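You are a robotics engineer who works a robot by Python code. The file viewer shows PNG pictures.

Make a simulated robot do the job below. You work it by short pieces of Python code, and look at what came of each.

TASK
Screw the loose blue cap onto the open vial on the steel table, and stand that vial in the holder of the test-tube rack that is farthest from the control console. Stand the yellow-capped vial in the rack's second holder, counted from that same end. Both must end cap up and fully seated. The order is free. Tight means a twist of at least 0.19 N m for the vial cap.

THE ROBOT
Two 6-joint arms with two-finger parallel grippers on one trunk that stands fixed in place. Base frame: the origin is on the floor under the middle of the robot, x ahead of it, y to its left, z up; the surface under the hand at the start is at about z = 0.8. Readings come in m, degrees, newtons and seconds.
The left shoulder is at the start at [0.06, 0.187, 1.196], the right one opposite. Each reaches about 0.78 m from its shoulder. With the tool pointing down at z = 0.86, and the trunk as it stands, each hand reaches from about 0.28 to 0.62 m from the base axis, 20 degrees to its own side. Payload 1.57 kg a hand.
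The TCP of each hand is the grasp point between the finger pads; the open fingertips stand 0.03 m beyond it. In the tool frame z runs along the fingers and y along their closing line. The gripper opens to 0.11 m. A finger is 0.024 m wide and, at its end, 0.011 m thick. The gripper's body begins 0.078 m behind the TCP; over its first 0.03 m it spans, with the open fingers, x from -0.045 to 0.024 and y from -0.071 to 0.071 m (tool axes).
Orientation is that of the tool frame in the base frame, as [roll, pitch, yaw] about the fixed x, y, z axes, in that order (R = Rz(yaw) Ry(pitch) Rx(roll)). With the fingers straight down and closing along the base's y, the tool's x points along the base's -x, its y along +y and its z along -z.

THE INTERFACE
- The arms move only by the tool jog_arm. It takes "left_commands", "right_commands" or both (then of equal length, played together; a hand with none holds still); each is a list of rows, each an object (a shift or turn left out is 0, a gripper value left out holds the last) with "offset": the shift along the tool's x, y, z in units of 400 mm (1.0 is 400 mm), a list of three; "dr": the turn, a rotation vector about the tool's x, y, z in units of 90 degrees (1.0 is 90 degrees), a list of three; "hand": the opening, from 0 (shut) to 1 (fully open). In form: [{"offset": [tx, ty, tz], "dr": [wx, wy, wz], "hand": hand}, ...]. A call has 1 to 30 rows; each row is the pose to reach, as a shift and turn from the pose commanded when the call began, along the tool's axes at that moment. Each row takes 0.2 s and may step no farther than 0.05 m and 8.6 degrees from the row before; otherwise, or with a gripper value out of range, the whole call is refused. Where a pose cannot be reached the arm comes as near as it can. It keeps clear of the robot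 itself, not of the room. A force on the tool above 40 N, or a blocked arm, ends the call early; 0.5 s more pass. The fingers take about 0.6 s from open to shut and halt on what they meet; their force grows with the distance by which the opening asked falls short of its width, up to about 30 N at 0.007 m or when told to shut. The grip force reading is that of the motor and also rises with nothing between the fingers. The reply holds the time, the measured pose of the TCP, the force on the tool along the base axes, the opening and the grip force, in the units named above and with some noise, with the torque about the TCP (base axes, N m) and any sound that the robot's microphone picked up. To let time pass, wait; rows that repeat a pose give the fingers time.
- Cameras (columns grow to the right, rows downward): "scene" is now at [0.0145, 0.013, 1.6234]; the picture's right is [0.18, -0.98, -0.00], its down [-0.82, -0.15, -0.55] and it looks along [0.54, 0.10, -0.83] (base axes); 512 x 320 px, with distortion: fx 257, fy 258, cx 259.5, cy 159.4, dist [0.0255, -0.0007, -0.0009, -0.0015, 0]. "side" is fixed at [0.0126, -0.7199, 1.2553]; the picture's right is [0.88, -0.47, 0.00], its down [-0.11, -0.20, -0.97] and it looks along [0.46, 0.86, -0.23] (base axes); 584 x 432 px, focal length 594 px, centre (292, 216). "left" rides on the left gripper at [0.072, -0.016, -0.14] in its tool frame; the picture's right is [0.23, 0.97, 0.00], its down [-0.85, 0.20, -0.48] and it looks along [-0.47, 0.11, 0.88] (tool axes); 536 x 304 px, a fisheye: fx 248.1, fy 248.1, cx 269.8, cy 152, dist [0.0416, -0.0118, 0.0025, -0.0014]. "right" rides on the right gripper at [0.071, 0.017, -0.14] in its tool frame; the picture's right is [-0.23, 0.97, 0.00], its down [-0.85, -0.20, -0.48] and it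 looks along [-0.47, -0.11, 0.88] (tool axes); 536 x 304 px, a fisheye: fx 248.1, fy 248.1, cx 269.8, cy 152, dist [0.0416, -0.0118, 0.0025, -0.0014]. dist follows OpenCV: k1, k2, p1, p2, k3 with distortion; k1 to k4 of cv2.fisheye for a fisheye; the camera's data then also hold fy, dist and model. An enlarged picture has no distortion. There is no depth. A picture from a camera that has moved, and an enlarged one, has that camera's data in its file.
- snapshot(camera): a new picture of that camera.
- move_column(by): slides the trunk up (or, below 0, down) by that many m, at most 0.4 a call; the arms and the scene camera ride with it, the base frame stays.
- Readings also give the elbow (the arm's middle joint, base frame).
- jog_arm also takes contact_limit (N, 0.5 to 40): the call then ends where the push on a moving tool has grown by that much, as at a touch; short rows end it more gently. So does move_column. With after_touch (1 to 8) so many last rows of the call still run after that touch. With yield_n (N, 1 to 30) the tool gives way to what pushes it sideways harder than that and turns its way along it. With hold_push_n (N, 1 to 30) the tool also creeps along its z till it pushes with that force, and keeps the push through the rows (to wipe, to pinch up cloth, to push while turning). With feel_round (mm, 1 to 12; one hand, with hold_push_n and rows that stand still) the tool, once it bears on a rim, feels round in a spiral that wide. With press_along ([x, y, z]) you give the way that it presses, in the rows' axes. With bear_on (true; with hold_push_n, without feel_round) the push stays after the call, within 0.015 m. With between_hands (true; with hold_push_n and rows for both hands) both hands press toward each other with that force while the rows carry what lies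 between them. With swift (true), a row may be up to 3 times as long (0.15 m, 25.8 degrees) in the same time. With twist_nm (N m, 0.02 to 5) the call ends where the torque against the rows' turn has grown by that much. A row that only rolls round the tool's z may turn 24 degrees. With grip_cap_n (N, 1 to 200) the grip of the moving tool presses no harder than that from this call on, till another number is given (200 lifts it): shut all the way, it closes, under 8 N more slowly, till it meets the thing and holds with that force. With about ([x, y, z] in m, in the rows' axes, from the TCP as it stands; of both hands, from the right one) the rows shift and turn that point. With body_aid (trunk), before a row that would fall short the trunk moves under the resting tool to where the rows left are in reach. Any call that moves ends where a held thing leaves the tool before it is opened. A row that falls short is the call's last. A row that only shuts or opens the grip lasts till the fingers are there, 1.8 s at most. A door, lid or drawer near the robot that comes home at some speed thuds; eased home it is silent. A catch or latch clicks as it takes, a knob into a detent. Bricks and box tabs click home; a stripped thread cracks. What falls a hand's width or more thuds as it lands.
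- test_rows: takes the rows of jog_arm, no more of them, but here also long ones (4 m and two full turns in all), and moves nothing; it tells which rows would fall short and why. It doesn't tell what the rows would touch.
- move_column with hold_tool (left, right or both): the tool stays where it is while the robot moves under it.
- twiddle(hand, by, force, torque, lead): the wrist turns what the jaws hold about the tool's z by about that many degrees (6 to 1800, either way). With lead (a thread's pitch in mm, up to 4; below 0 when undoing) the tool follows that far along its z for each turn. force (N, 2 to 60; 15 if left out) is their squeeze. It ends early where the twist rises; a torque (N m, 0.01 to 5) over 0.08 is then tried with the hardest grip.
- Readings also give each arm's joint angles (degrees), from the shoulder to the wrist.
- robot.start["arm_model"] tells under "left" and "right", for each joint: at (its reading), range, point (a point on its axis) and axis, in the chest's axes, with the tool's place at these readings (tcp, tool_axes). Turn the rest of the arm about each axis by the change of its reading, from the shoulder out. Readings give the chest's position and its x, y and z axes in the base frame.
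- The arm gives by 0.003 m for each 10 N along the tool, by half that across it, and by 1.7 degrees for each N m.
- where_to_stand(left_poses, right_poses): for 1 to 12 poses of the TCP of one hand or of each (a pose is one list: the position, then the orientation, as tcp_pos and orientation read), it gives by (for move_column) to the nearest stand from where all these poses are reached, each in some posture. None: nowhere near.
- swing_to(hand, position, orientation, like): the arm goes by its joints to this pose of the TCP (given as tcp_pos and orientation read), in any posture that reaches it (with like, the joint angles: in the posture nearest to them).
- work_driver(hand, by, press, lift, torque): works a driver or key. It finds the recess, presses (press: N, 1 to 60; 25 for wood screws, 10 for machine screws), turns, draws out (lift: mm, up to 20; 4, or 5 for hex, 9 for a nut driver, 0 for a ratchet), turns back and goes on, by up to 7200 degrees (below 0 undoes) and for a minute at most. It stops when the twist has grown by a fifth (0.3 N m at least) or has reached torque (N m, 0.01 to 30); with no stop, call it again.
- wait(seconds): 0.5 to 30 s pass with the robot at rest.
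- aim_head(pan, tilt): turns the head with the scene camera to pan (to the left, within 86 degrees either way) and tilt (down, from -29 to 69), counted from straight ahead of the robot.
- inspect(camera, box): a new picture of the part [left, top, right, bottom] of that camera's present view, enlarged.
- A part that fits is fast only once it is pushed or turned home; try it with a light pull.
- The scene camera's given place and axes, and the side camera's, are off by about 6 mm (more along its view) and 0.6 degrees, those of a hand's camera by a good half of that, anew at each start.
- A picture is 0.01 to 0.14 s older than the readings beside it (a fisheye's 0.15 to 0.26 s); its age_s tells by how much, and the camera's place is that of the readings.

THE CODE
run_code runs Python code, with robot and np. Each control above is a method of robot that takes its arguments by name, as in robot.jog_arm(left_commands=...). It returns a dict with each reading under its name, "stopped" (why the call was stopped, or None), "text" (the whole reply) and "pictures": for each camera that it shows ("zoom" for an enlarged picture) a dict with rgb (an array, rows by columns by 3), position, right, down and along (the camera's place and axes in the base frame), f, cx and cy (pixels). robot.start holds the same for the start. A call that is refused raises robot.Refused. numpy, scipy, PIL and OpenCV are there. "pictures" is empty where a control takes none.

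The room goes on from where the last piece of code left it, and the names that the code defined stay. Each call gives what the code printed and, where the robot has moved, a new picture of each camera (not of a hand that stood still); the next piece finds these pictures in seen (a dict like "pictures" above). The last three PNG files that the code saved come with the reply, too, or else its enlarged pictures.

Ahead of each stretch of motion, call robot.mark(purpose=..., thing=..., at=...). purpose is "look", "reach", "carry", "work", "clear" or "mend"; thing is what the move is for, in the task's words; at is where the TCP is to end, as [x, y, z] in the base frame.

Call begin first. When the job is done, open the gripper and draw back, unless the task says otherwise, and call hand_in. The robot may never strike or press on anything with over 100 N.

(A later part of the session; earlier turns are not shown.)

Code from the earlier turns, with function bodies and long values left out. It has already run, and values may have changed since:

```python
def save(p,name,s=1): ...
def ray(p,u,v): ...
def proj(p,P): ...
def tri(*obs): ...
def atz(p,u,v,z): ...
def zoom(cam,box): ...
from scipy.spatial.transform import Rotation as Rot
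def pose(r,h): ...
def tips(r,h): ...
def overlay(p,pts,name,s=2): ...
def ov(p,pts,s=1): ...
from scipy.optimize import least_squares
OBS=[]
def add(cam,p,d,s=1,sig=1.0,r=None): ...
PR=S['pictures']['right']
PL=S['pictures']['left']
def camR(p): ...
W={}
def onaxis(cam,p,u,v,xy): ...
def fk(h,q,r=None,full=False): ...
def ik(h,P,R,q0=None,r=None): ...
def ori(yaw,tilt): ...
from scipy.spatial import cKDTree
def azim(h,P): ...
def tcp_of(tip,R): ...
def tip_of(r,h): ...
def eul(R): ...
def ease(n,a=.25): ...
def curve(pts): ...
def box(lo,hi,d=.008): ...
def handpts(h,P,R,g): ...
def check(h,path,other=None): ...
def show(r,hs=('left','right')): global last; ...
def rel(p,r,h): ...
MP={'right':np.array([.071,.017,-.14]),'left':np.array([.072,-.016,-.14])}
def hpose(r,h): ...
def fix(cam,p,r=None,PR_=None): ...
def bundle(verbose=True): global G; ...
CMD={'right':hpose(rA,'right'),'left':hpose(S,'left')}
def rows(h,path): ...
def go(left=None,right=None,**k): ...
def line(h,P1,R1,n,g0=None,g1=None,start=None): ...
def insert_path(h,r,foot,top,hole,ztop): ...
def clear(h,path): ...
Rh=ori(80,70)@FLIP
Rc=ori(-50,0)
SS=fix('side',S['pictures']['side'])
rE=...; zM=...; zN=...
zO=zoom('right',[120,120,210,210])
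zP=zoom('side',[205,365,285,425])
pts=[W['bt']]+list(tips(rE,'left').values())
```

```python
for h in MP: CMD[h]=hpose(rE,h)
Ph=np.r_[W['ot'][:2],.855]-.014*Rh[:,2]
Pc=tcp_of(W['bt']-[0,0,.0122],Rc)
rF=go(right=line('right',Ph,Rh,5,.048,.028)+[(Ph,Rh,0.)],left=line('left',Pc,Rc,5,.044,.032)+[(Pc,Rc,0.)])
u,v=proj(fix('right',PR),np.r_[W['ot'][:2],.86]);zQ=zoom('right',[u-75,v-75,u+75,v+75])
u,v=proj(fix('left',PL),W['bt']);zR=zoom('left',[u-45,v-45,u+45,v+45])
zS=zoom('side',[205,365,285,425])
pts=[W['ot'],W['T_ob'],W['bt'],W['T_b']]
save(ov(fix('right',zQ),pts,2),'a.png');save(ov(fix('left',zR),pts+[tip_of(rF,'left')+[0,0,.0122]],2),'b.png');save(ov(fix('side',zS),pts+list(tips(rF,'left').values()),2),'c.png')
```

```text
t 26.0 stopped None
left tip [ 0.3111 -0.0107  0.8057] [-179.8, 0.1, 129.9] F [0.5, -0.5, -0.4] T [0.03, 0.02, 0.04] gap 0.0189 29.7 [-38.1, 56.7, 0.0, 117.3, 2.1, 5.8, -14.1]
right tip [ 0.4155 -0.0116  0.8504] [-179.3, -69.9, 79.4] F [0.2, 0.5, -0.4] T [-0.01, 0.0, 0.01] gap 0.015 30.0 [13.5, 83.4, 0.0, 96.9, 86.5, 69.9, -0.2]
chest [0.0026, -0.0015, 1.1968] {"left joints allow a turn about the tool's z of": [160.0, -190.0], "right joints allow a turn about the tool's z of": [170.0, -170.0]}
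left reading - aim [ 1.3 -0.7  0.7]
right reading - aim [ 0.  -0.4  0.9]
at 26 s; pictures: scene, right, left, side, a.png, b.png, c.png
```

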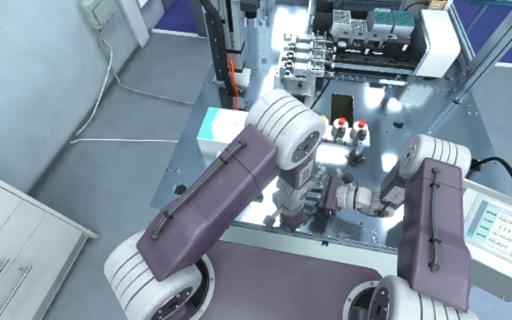

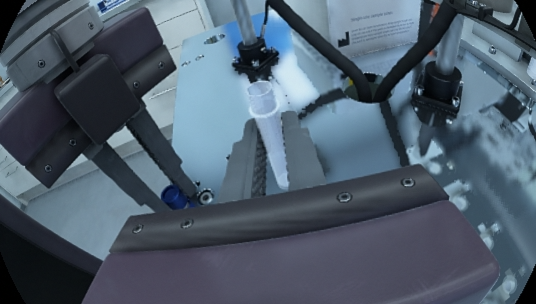

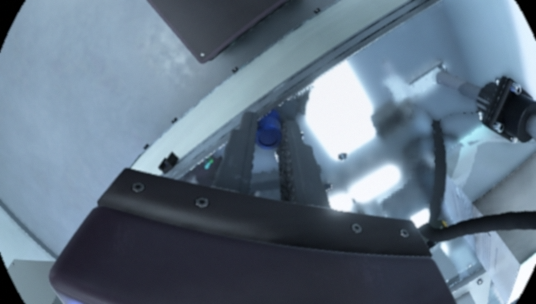

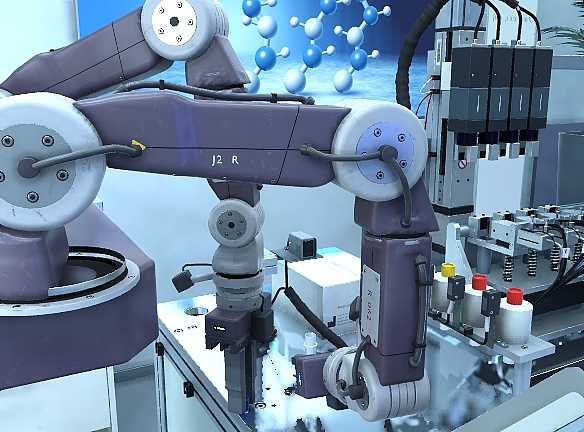

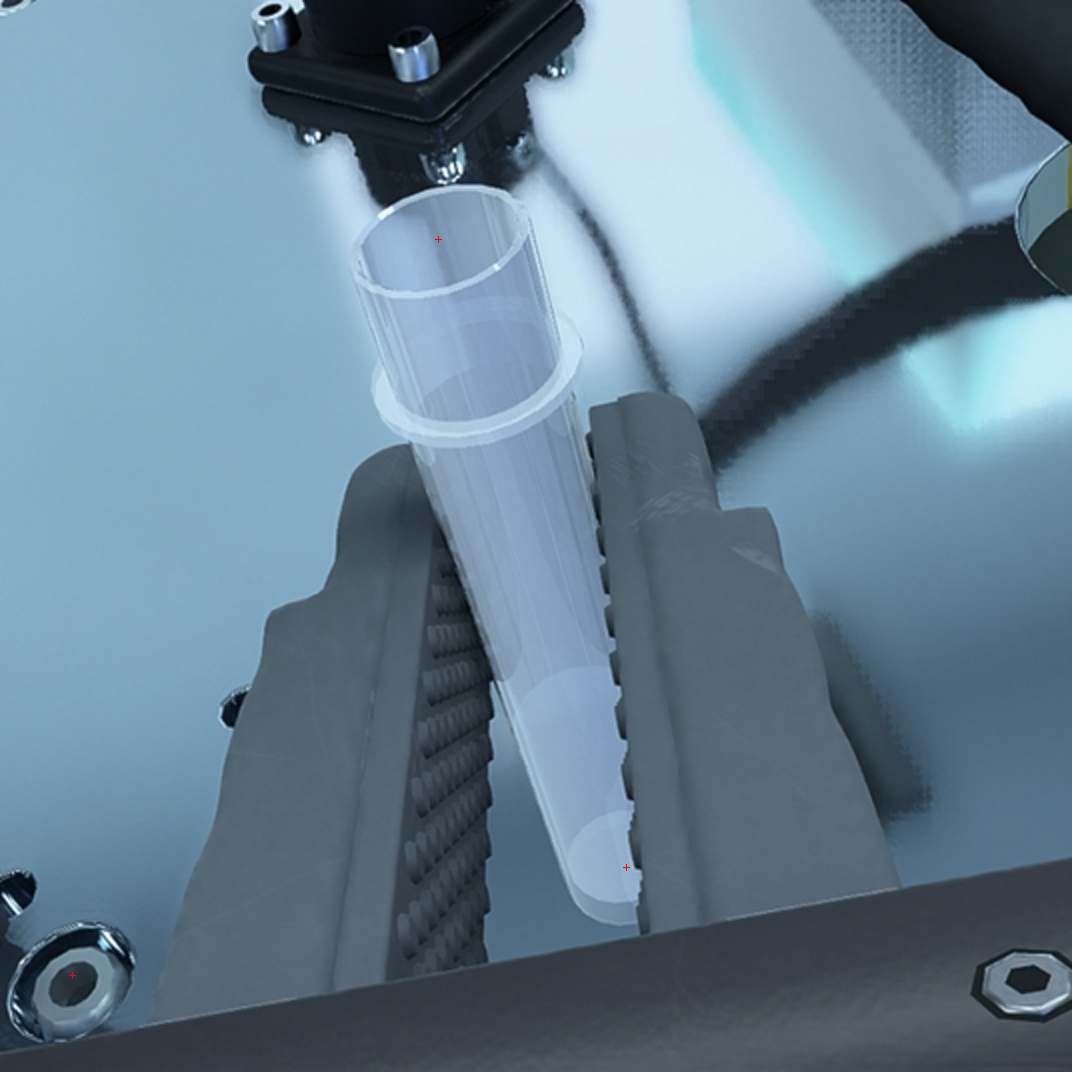

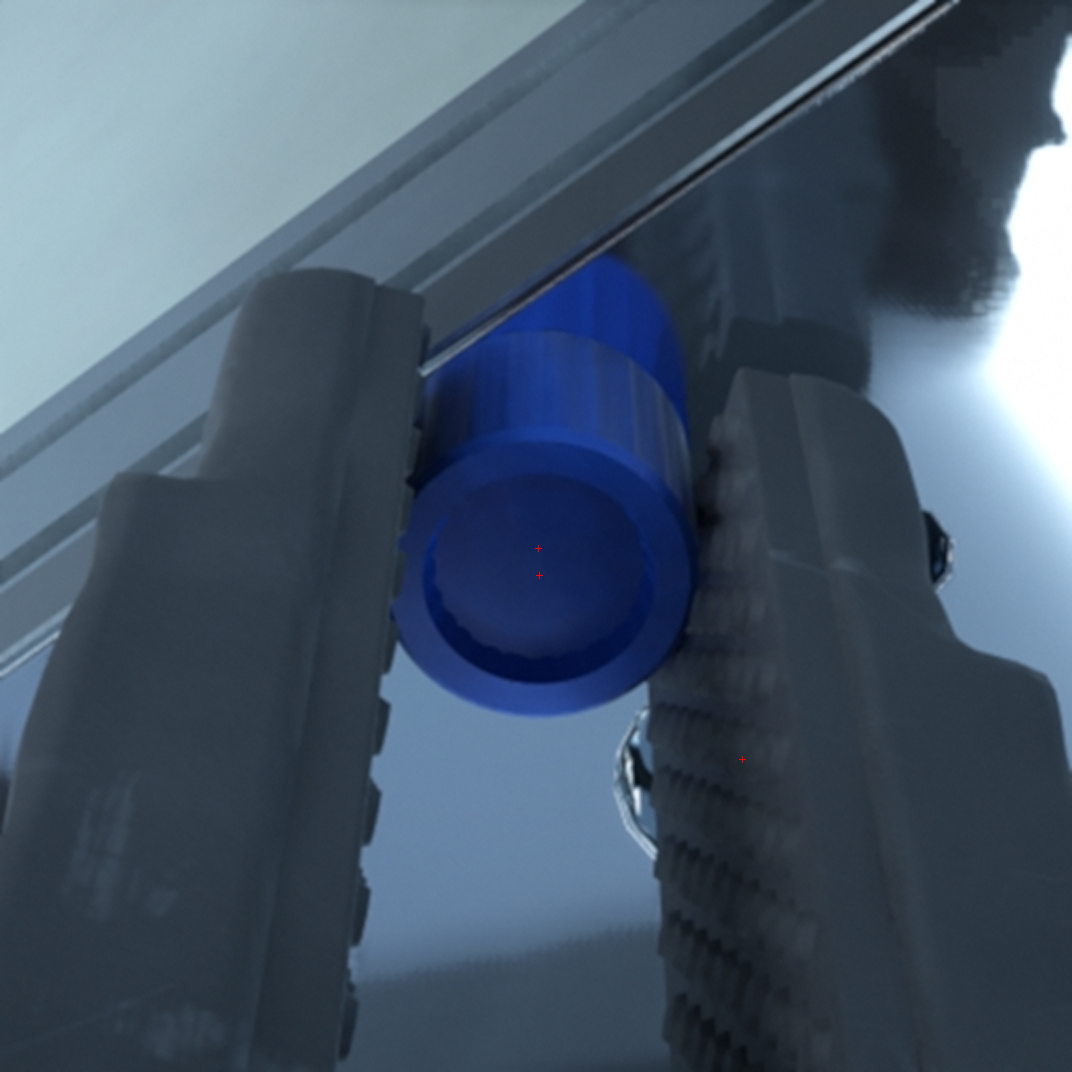

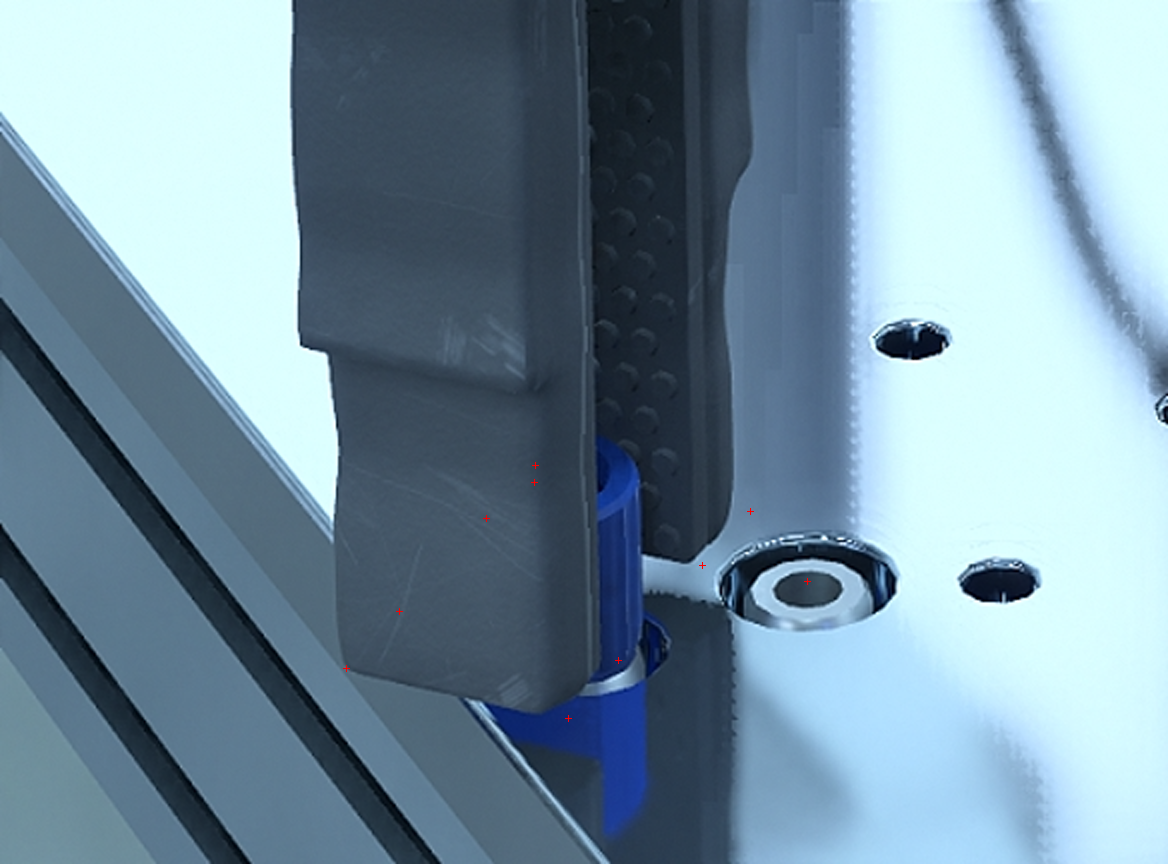

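```python
t0=Pc+.03*Rc[:,2];o=W['ot']
c,s=curve([t0,t0+[0,.002,.04],[.318,-.003,.90],[.36,-.012,.942],[o[0]-.008,o[1]+.002,.937],[o[0],o[1],.912]])
N=24
pl=[]
for u,w in zip(ease(N,.2),np.r_[0,ease(N-1,.12)]):
    R=ori(-50+170*w,0);pl.append((tcp_of(c(u),R),R,None))
check('left',pl);clear('left',pl)
print(max(np.degrees(Rot.from_matrix(a[1].T@b[1]).magnitude()) for a,b in zip(pl,pl[1:])))
t=robot.test_rows(left_commands=rows('left',pl))['text'];print(t)
oo=cKDTree(handpts('right',Ph,Rh,.016));d=min(oo.query(handpts('left',a[0],a[1],.02))[0].min() for a in pl)
if 'every row' in t and d>.03:
    robot.mark(purpose='carry',thing='blue cap',at=[o[0],o[1],.922])
    rG=go(left=pl)
    u,v=proj(fix('right',PR),o);zT=zoom('right',[u-45,v-50,u+45,v+40])
    u,v=proj(fix('left',PL),o);zU=zoom('left',[u-40,v-45,u+40,v+35])
    u,v=proj(SS,o);zV=zoom('side',[u-30,v-30,u+30,v+15])
    pts=[o,tip_of(rG,'left')-[0,0,.005]]+list(tips(rG,'left').values())
    save(ov(fix('right',zT),pts,2),'a.png');save(ov(fix('left',zU),pts,2),'b.png');save(ov(fix('side',zV),pts,2),'c.png')
```

```text
0 [ 0.31  -0.01   0.807] [-38.2  56.6   0.  117.3   0.2   6.  -11.9] 0.0 hands 0.042
1 [ 0.31  -0.01   0.812] [-38.2  55.6   0.  117.8   0.1   6.5  -9.7] 0.0 hands 0.042
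2 [ 0.31  -0.009  0.82 ] [-38.1  54.    0.  118.6   0.1   7.4  -3.6] 0.0 hands 0.041
3 [ 0.31  -0.009  0.83 ] [-38.1  51.9   0.  119.5   0.1   8.5   4.3] 0.0 hands 0.042
4 [ 0.31  -0.008  0.841] [-38.   49.7   0.  120.4   0.1   9.8  12.3] 0.0 hands 0.046
5 [ 0.31  -0.007  0.853] [-37.8  47.5   0.  121.2   0.1  11.3  20.3] 0.0 hands 0.055
6 [ 0.311 -0.006  0.864] [-37.6  45.2   0.  121.8   0.1  12.9  28.1] 0.0 hands 0.067
7 [ 0.313 -0.005  0.876] [-37.2  43.    0.  122.2   0.1  14.7  35.8] 0.0 hands 0.066
8 [ 0.315 -0.004  0.887] [-36.8  41.    0.  122.4   0.1  16.6  43.5] 0.0 hands 0.062
9 [ 0.317 -0.003  0.897] [-36.4  39.2   0.  122.2   0.1  18.6  51.2] 0.0 hands 0.061
10 [ 0.321 -0.003  0.907] [-36.1  37.7   0.  121.6   0.1  20.7  59. ] 0.0 hands 0.061
11 [ 0.327 -0.004  0.917] [-35.6  36.3   0.  120.3   0.   23.3  66.6] 0.0 hands 0.062
12 [ 0.335 -0.006  0.927] [-35.1  35.4   0.  118.3   0.   26.3  74.1] 0.0 hands 0.064
13 [ 0.344 -0.008  0.935] [-34.5  35.    0.  115.9   0.   29.1  81.6] 0.0 hands 0.066
14 [ 0.353 -0.01   0.941] [-33.9  35.3   0.  113.2   0.   31.4  89.1] 0.0 hands 0.067
15 [ 0.363 -0.013  0.942] [-33.4  36.3   0.  110.6   0.   33.   96.6] 0.0 hands 0.065
16 [ 0.374 -0.016  0.942] [-32.8  37.9   0.  107.4   0.   34.7 104.1] 0.0 hands 0.064
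17 [ 0.387 -0.019  0.94 ] [-32.2  39.7   0.  103.6   0.   36.6 111.6] 0.0 hands 0.064
18 [ 0.398 -0.022  0.939] [-31.7  41.5   0.  100.3   0.   38.2 119.2] 0.0 hands 0.062
19 [ 0.405 -0.024  0.937] [-31.4  42.9   0.   98.    0.   39.1 127. ] 0.0 hands 0.058
20 [ 0.409 -0.025  0.93 ] [-31.2  44.4   0.   96.8   0.   38.8 134.9] 0.0 hands 0.051
21 [ 0.412 -0.026  0.921] [-31.1  46.    0.   96.    0.   38.  142.7] 0.0 hands 0.042
22 [ 0.413 -0.026  0.914] [-31.1  47.1   0.   95.7   0.   37.2 148.8] 0.0 hands 0.035
23 [ 0.413 -0.026  0.912] [-31.1  47.4   0.   95.6   0.   36.9 151.1] 0.0 hands 0.033
left {'rack': (np.float64(0.085), 23), 'table': (np.float64(0.007), 0), 'console': (np.float64(0.286), 2), 'vial': (np.float64(0.014), 23), 'post': (np.float64(0.036), 23)}
8.077141881085618
every row is in reach
t 31.3 stopped None
left tip [ 0.4136 -0.0268  0.9123] [179.7, -0.2, -60.2] F [0.3, 0.1, 1.3] T [-0.02, -0.01, -0.01] gap 0.0189 30.6 [-31.0, 47.1, 0.0, 95.9, 0.5, 36.8, 150.4]
right tip [ 0.4155 -0.0116  0.8504] [-179.3, -69.9, 79.4] F [-0.7, 0.3, 0.3] T [-0.01, -0.03, -0.01] gap 0.0149 30.0 [13.5, 83.4, 0.0, 97.0, 86.5, 69.9, -0.2]
chest [0.0028, -0.0014, 1.1968] {"left joints allow a turn about the tool's z of": [320.0, -20.0]}
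left reading - aim [ 0.7 -0.6  0.3]
at 31 s; pictures: scene, left, side, a.png, b.png, c.png
```

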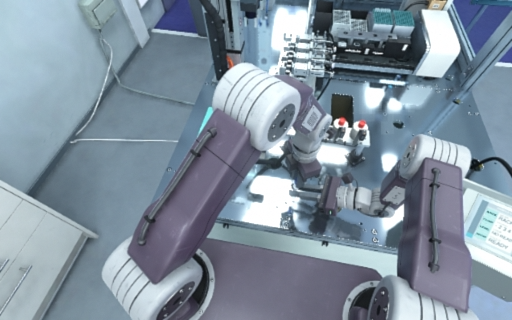

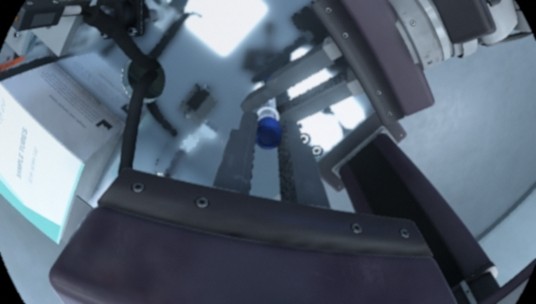

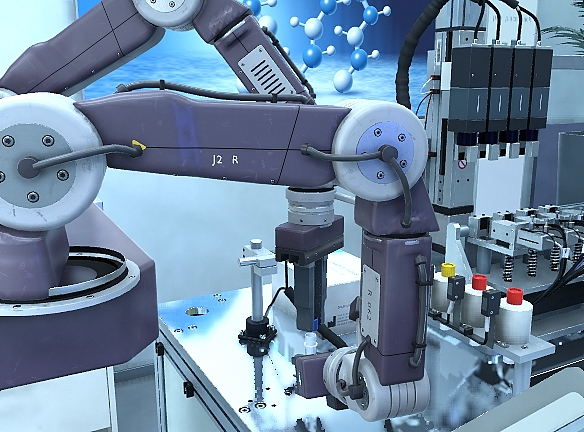

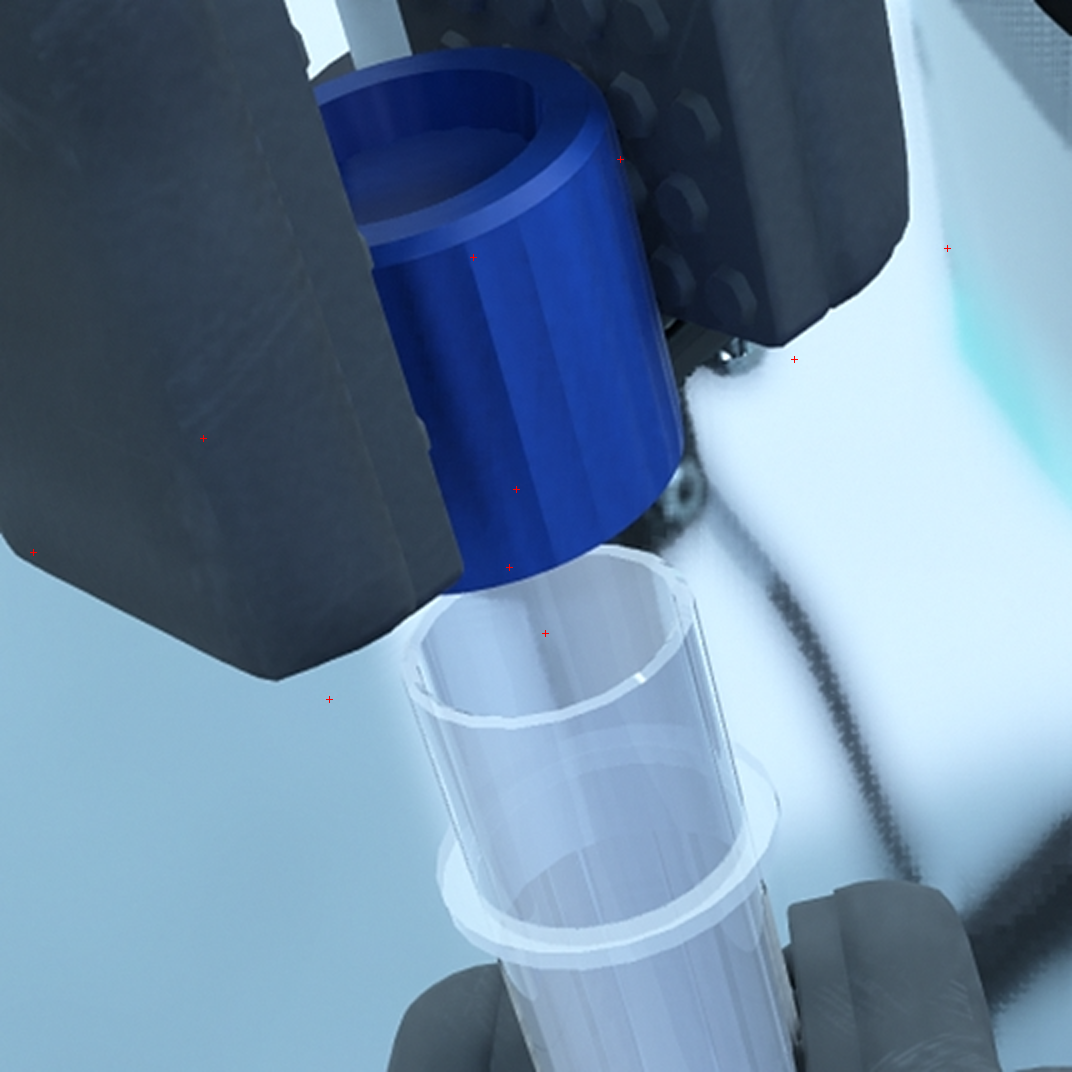

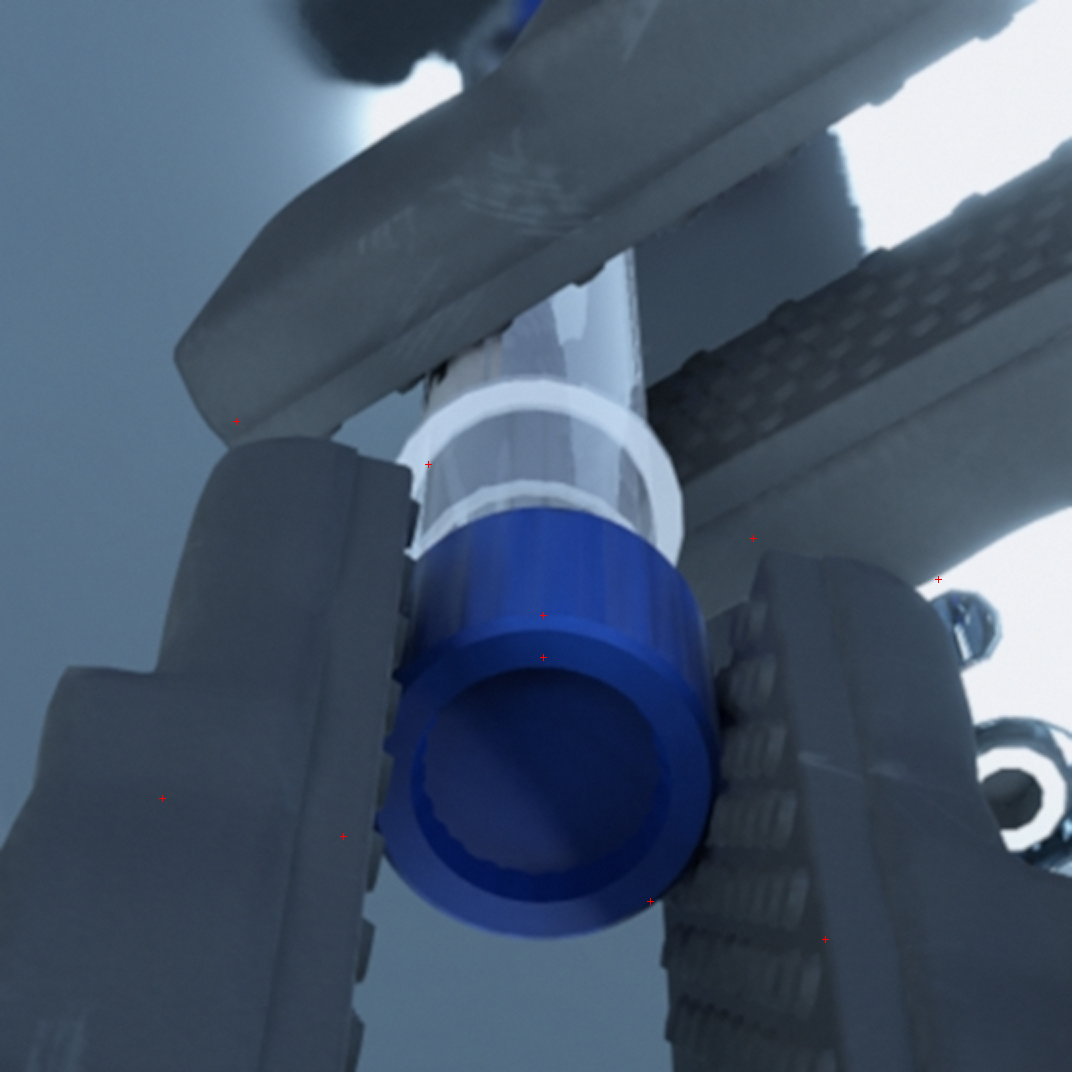

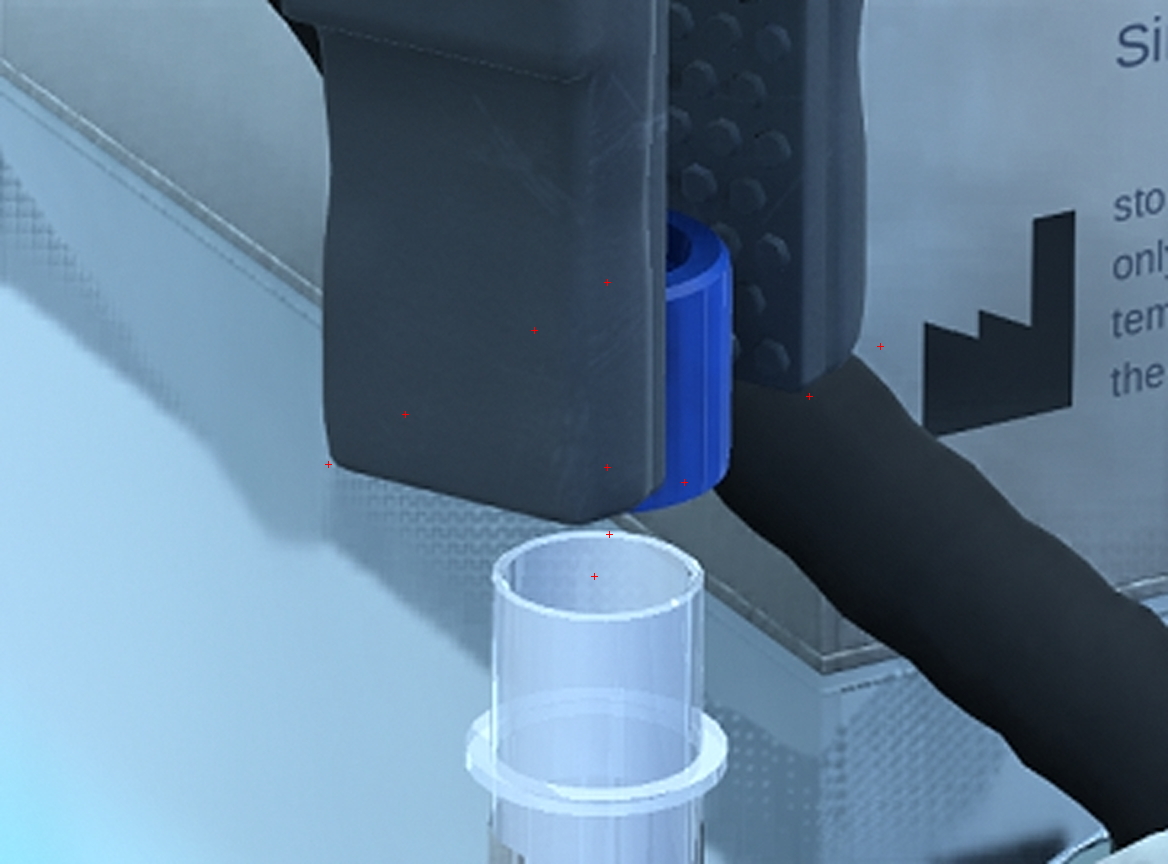

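```python
def circ(views,c0,r0,s=2):
    def f(x):
        out=[]
        for q,pts in views:
            for u,v in pts:
                o_,d=ray(q,u/s,v/s);P=o_+d*(x[2]-o_[2])/d[2];e=P[:2]-x[:2];n=e/np.linalg.norm(e)
                out.append((np.linalg.norm(e)-x[3])/np.hypot(1,(d[:2]@n)/d[2]))
        return np.array(out)*1e3
    s_=least_squares(f,np.r_[c0,r0],x_scale=.001);return s_.x,np.abs(s_.fun).max().round(2)
add('right',zT,{'vtG':(548,636)},s=2,sig=2,r=rG)
add('side',zV,{'vtG':(599,576)},s=2,sig=2,r=rG)
add('left',zU,{'vtG':(535,605)},s=2,sig=4,r=rG)
add('right',zT,{('left','p',1,1):(462,578),('left','p',1,-1):(780,347),('right','p',1,1):(789,906)},s=2,sig=6,r=rG)
add('side',zV,{('left','p',1,1):(665,486),('left','p',1,-1):(803,393)},s=2,sig=5,r=rG)
add('left',zU,{('left','p',1,1):(765,550),('left','p',1,-1):(411,468)},s=2,sig=5,r=rG)
add('right',zQ,{'T_b':(71,982)},s=2,sig=3,r=rG)
bundle()
qT,qU,qV=fix('right',zT,rG),fix('left',zU,rG),fix('side',zV)
cb,e1=circ([(qT,[(445,595),(520,581),(600,546),(660,500),(683,450)]),(qU,[(420,556),(480,517),(545,507),(610,523),(680,577)]),(qV,[(640,511),(690,500),(720,484),(731,465)])],o+[0,0,.008],.01)
vr,e2=circ([(qT,[(401,670),(420,705),(500,729),(580,712),(650,678),(694,605),(660,557),(620,545),(425,610)]),(qU,[(430,528),(480,492),(540,480),(600,495),(645,533)]),(qV,[(493,578),(597,621),(705,575),(597,531)])],o,.008)
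print(cb.round(4),e1,vr.round(4),e2)
P,R=hpose(rG,'left');print('tip',(P+.03*R[:,2]).round(4),'cap in tool',(R.T@(cb[:3]-P)).round(4),eul(R))
```

```text
scene [-6.3 -0.6 12.9] [-0.14 -0.09  0.26]
side [-1.3 -3.8  2.7] [ 0.14 -0.04  0.09]
left [ 0.2 -0.6 -3.2] [ 0.05  0.06 -0.2 ]
right [-3.3  0.8 -3. ] [ 0.2  -0.04 -0.19]
('right', 0.0) [ 0.4 -1.  -0.1] [-0.02 -0.01 -0.02]
('left', 0.0) [ 0.3 -1.3  0.8] [-0.07 -0.01 -0.01]
('right', 3.8) [-0.5  0.3  0.9] [-0.04  0.05  0.07]
('right', 11.3) [ 0.3  0.7 -0. ] [-0.02 -0.03  0.02]
('right', 23.9) [ 0.2 -0.3  0.1] [-0.06 -0.06 -0.04]
('left', 23.9) [ 0.1 -0.3  0.2] [ 0.04  0.02 -0.01]
('right', 31.3) [0.5 0.4 0. ] [0.03 0.04 0.05]
('left', 31.3) [-0.4  0.6 -0.2] [-0.07 -0.05 -0.03]
G [ 0.0116  0.0009  0.0298  0.0235  0.0251  0.0458 -0.0873  0.8003] rms 0.39
bt [ 0.3098 -0.0099  0.8172] [0.4 0.4 0.5]
h1 [ 0.6196 -0.0163  0.9699] [0.6 0.6 0.6]
h2 [ 0.6194 -0.079   0.9699] [0.5 0.5 0.6]
ot [ 0.4129 -0.0261  0.8984] [0.4 0.4 0.5]
r3 [ 0.6194 -0.1418  0.9879] [0.5 0.5 0.6]
r4 [ 0.6192 -0.2044  0.9878] [0.6 0.5 0.6]
vtG [ 0.4135 -0.0257  0.8981] [0.4 0.6 0.5]
ybC [ 0.6184 -0.0791  0.9836] [0.6 0.5 0.7]
yt [0.349  0.0859 0.902 ] [0.4 0.4 0.5]
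ytC [ 0.6179 -0.0803  1.0849] [0.7 0.5 0.7]
[ 0.4134 -0.0262  0.9079  0.0097] 0.19 [ 0.4135 -0.0258  0.8984  0.0081] 0.15
tip [ 0.4132 -0.0262  0.9121] cap in tool [ 0.0001 -0.0002  0.0342] [179.70410398  -0.28393845 -60.23277472]
at 31 s; pictures: none, as the robot has not moved
```

```python
CMD['left']=hpose(rG,'left')
ax=np.array([.4135,-.0258]);Rs_=ori(120,0)
pl=[(tcp_of(np.r_[ax,z],Rs_),Rs_,None) for z in (.909,.905,.902,.900,.898,.896,.8945,.893,.8915,.890)]
rH=go(left=pl,contact_limit=3)
u,v=proj(fix('right',PR,rG),o);zW=zoom('right',[u-45,v-40,u+45,v+50]);save(zW,'a.png',1.5)
u,v=proj(SS,o);zX=zoom('side',[u-30,v-25,u+30,v+20]);save(zX,'b.png',1.5)
```

```text
t 33.9 stopped stopped in row 10 (left hand): the force on the tool changed by as much as was asked; the commanded pose now lies on the row's line, as far along as the tool got
left tip [ 0.4131 -0.0267  0.8921] [-179.6, 0.0, -60.0] F [0.8, 0.5, 0.2] T [-0.04, 0.03, 0.03] gap 0.0189 30.2 [-31.4, 49.8, 0.0, 95.6, -0.4, 34.3, 151.7]
right tip [ 0.4154 -0.0116  0.8504] [-179.5, -70.0, 79.6] F [-1.0, -1.0, 1.0] T [0.02, -0.05, 0.03] gap 0.0149 30.6 [13.5, 83.4, 0.0, 97.0, 86.5, 69.9, -0.4]
chest [0.0029, -0.0014, 1.1967] {"left joints allow a turn about the tool's z of": [320.0, -20.0], 'stopped in row 10 (left hand)': "the force on the tool changed by as much as was asked; the commanded pose now lies on the row's line, as far along as the tool got"}
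left reading - aim [-0.6 -1.   2.1]
at 34 s; pictures: scene, left, side, a.png, b.png
```

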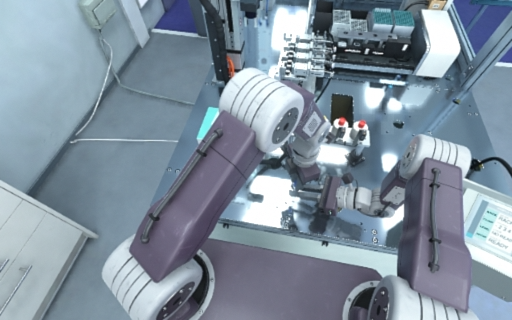

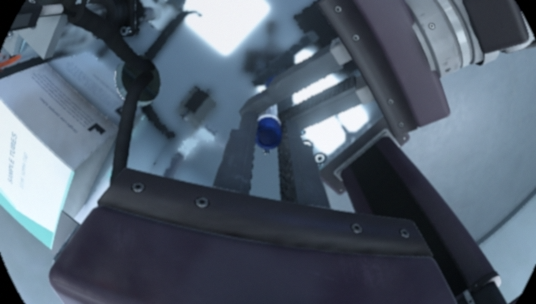

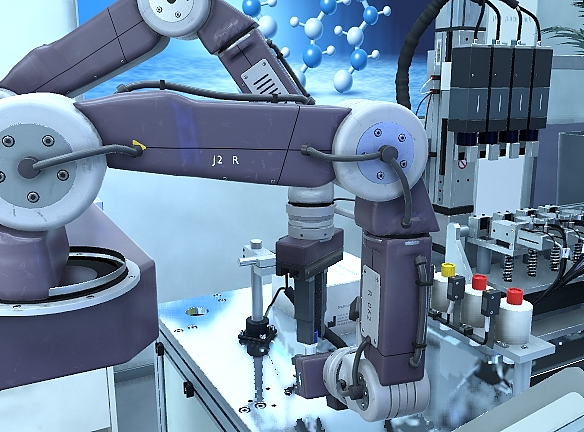

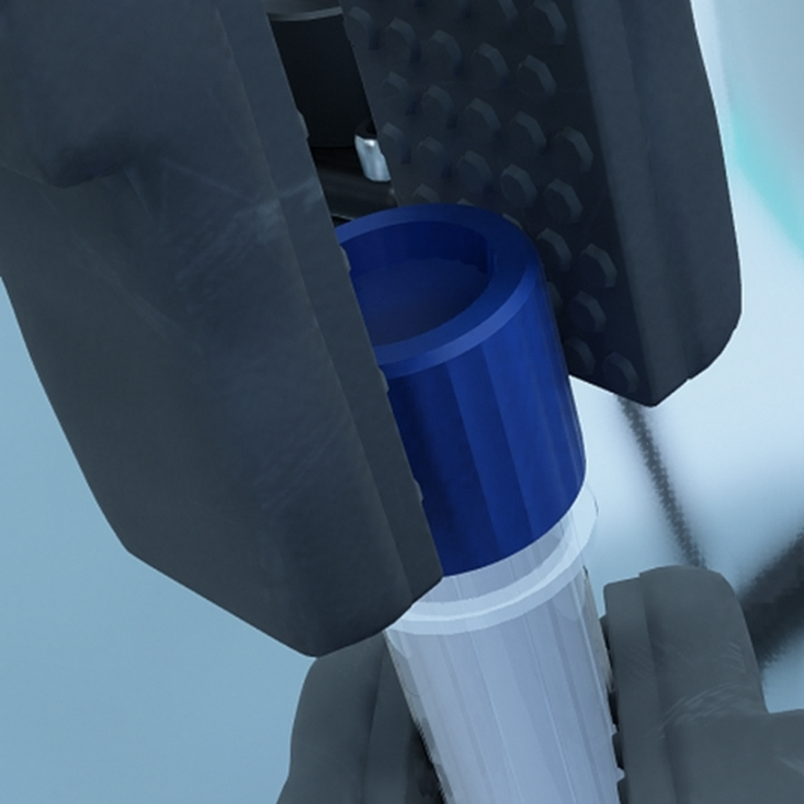

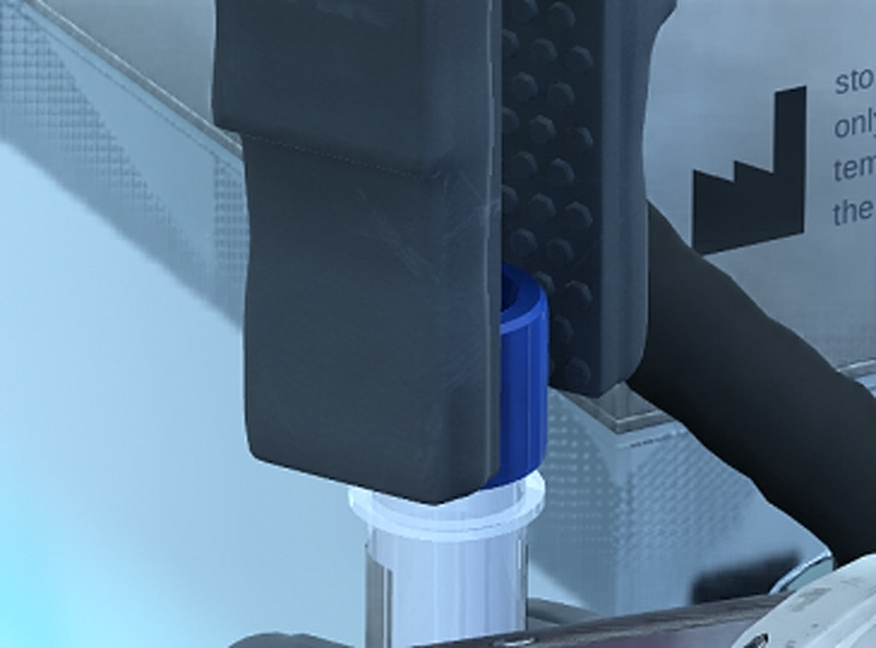

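```python
robot.mark(purpose='work',thing='blue cap',at=[ax[0],ax[1],.919])
angs=np.r_[np.cumsum([6,12]+[16]*13),226+np.cumsum([12,10]+[8]*8)]
print(angs)
rI=robot.jog_arm(left_commands=[{'dr':[0,0,a/90]} for a in angs],hold_push_n=4,twist_nm=.13);show(rI)
u,v=proj(fix('right',PR,rG),o);zW=zoom('right',[u-45,v-40,u+45,v+50]);save(zW,'a.png',1.5)
u,v=proj(SS,o);zX=zoom('side',[u-30,v-25,u+30,v+20]);save(zX,'b.png',1.5)
```

```text
[  6  18  34  50  66  82  98 114 130 146 162 178 194 210 226 238 248 256 264 272 280 288 296 304 312]
t 39.4 stopped None
left tip [ 0.4136 -0.0268  0.8905] [-179.7, 0.0, -12.2] F [1.6, 0.1, 2.4] T [0.01, -0.06, 0.03] gap 0.0189 29.9 [-31.3, 50.4, 0.0, 95.1, -0.5, 34.4, -160.5]
right tip [ 0.4152 -0.0115  0.8503] [-179.4, -70.0, 79.5] F [-1.3, -0.5, -0.5] T [0.06, -0.05, -0.03] gap 0.0149 29.9 [13.5, 83.5, 0.0, 97.0, 86.5, 69.9, -0.4]
chest [0.0026, -0.0014, 1.1968] {"left joints allow a turn about the tool's z of": [10.0, -330.0]}
at 39 s; pictures: scene, left, side, a.png, b.png
```

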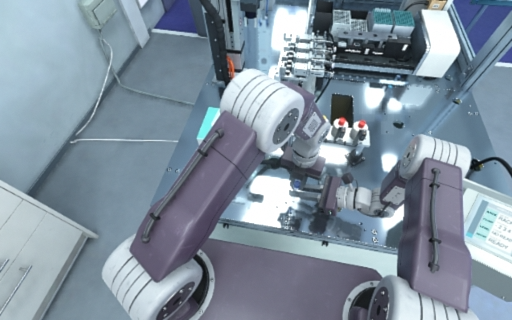

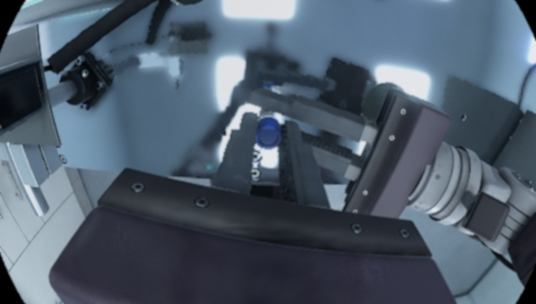

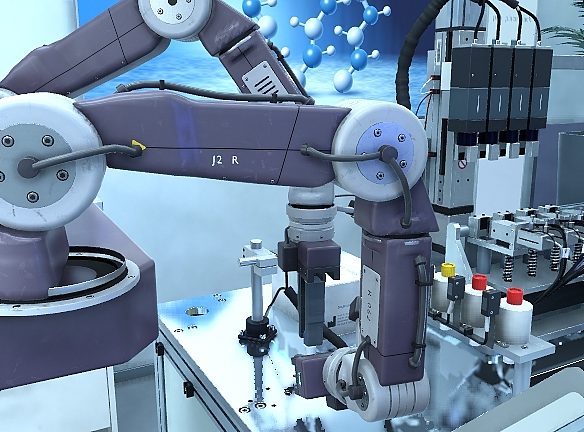

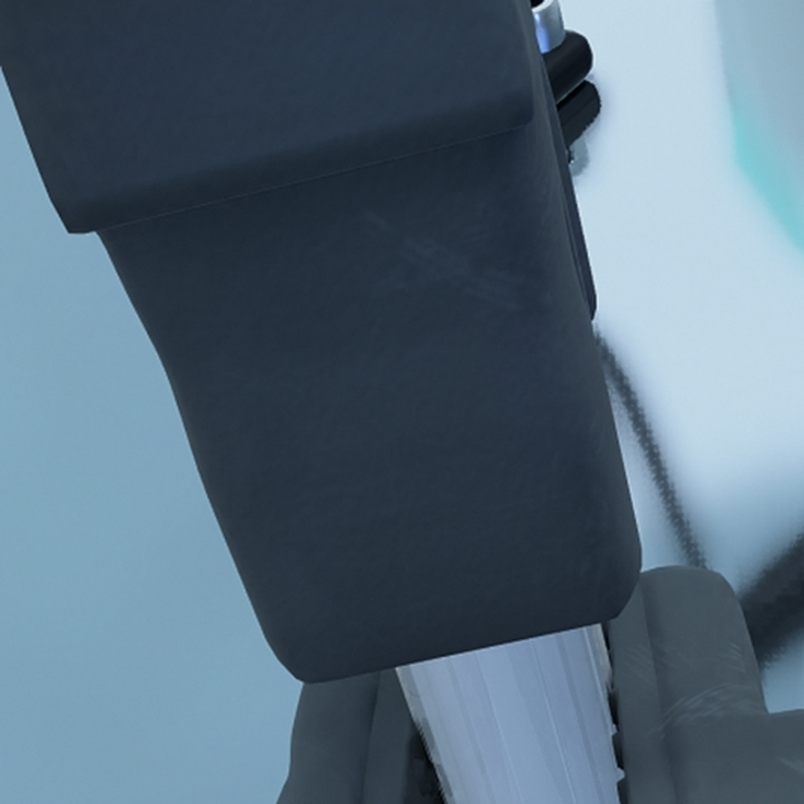

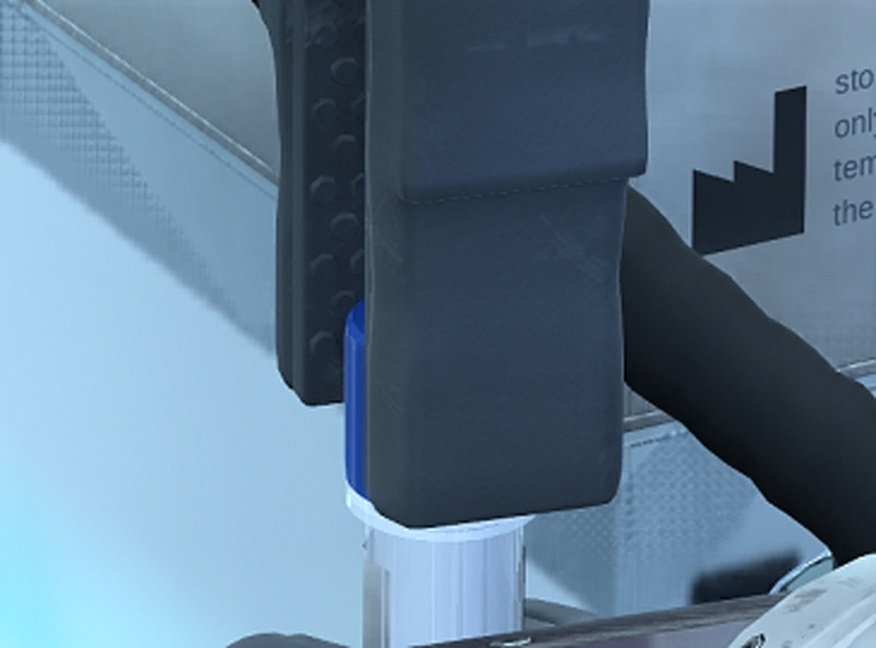

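```python
g=.029/.11
un=[{'hand':g}]+[{'dr':[0,0,-a/90],'offset':[0,0,-.0007/.4],'hand':g} for a in np.cumsum([12]+[23]*10+[12])]
un.append({**un[-1],'hand':0.})
r=robot.jog_arm(left_commands=un);show(r)
u,v=proj(fix('right',PR,rG),o);zW=zoom('right',[u-45,v-40,u+45,v+50]);save(zW,'a.png',1.5)
if not r['stopped']:
    rJ=robot.jog_arm(left_commands=[{'dr':[0,0,a/90]} for a in np.arange(1,31)*6],hold_push_n=3,twist_nm=.15);show(rJ)
    zW2=zoom('right',[u-45,v-40,u+45,v+50]);save(zW2,'b.png',1.5)
    u,v=proj(SS,o);zX=zoom('side',[u-30,v-25,u+30,v+20]);save(zX,'c.png',1.5)
```

```text
t 43.1 stopped None
left tip [ 0.4144 -0.0247  0.8897] [179.9, 0.1, -117.9] F [-1.0, 0.6, -0.1] T [-0.01, 0.02, 0.03] gap 0.0193 29.9 [-31.2, 50.5, 0.0, 95.0, -0.2, 34.6, 93.5]
right tip [ 0.4156 -0.0116  0.8504] [-178.9, -69.9, 79.0] F [0.4, -0.4, 0.7] T [0.0, 0.07, -0.01] gap 0.0149 29.8 [13.5, 83.4, 0.0, 96.9, 86.5, 69.9, -0.1]
chest [0.0028, -0.0014, 1.1968] {"left joints allow a turn about the tool's z of": [260.0, -80.0]}
t 48.0 stopped stopped in row 22 (left hand): the torque grew by the amount asked; the commanded pose is now the measured one
left tip [ 0.4132 -0.025   0.8889] [-179.7, -0.1, 119.1] F [-0.1, 0.3, -0.3] T [-0.02, -0.02, -0.16] gap 0.0193 29.4 [-31.0, 50.6, 0.0, 95.0, 0.4, 34.6, -30.2]
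right tip [ 0.4153 -0.0114  0.8505] [-179.1, -70.0, 79.3] F [0.2, -0.1, 0.4] T [0.05, 0.0, 0.21] gap 0.0149 29.8 [13.5, 83.4, 0.0, 97.0, 86.5, 69.9, -0.2]
chest [0.0023, -0.0017, 1.1958] {"left joints allow a turn about the tool's z of": [140.0, -200.0], 'stopped in row 22 (left hand)': 'the torque grew by the amount asked; the commanded pose is now the measured one'}
at 48 s; pictures: scene, left, side, a.png, b.png, c.png
```

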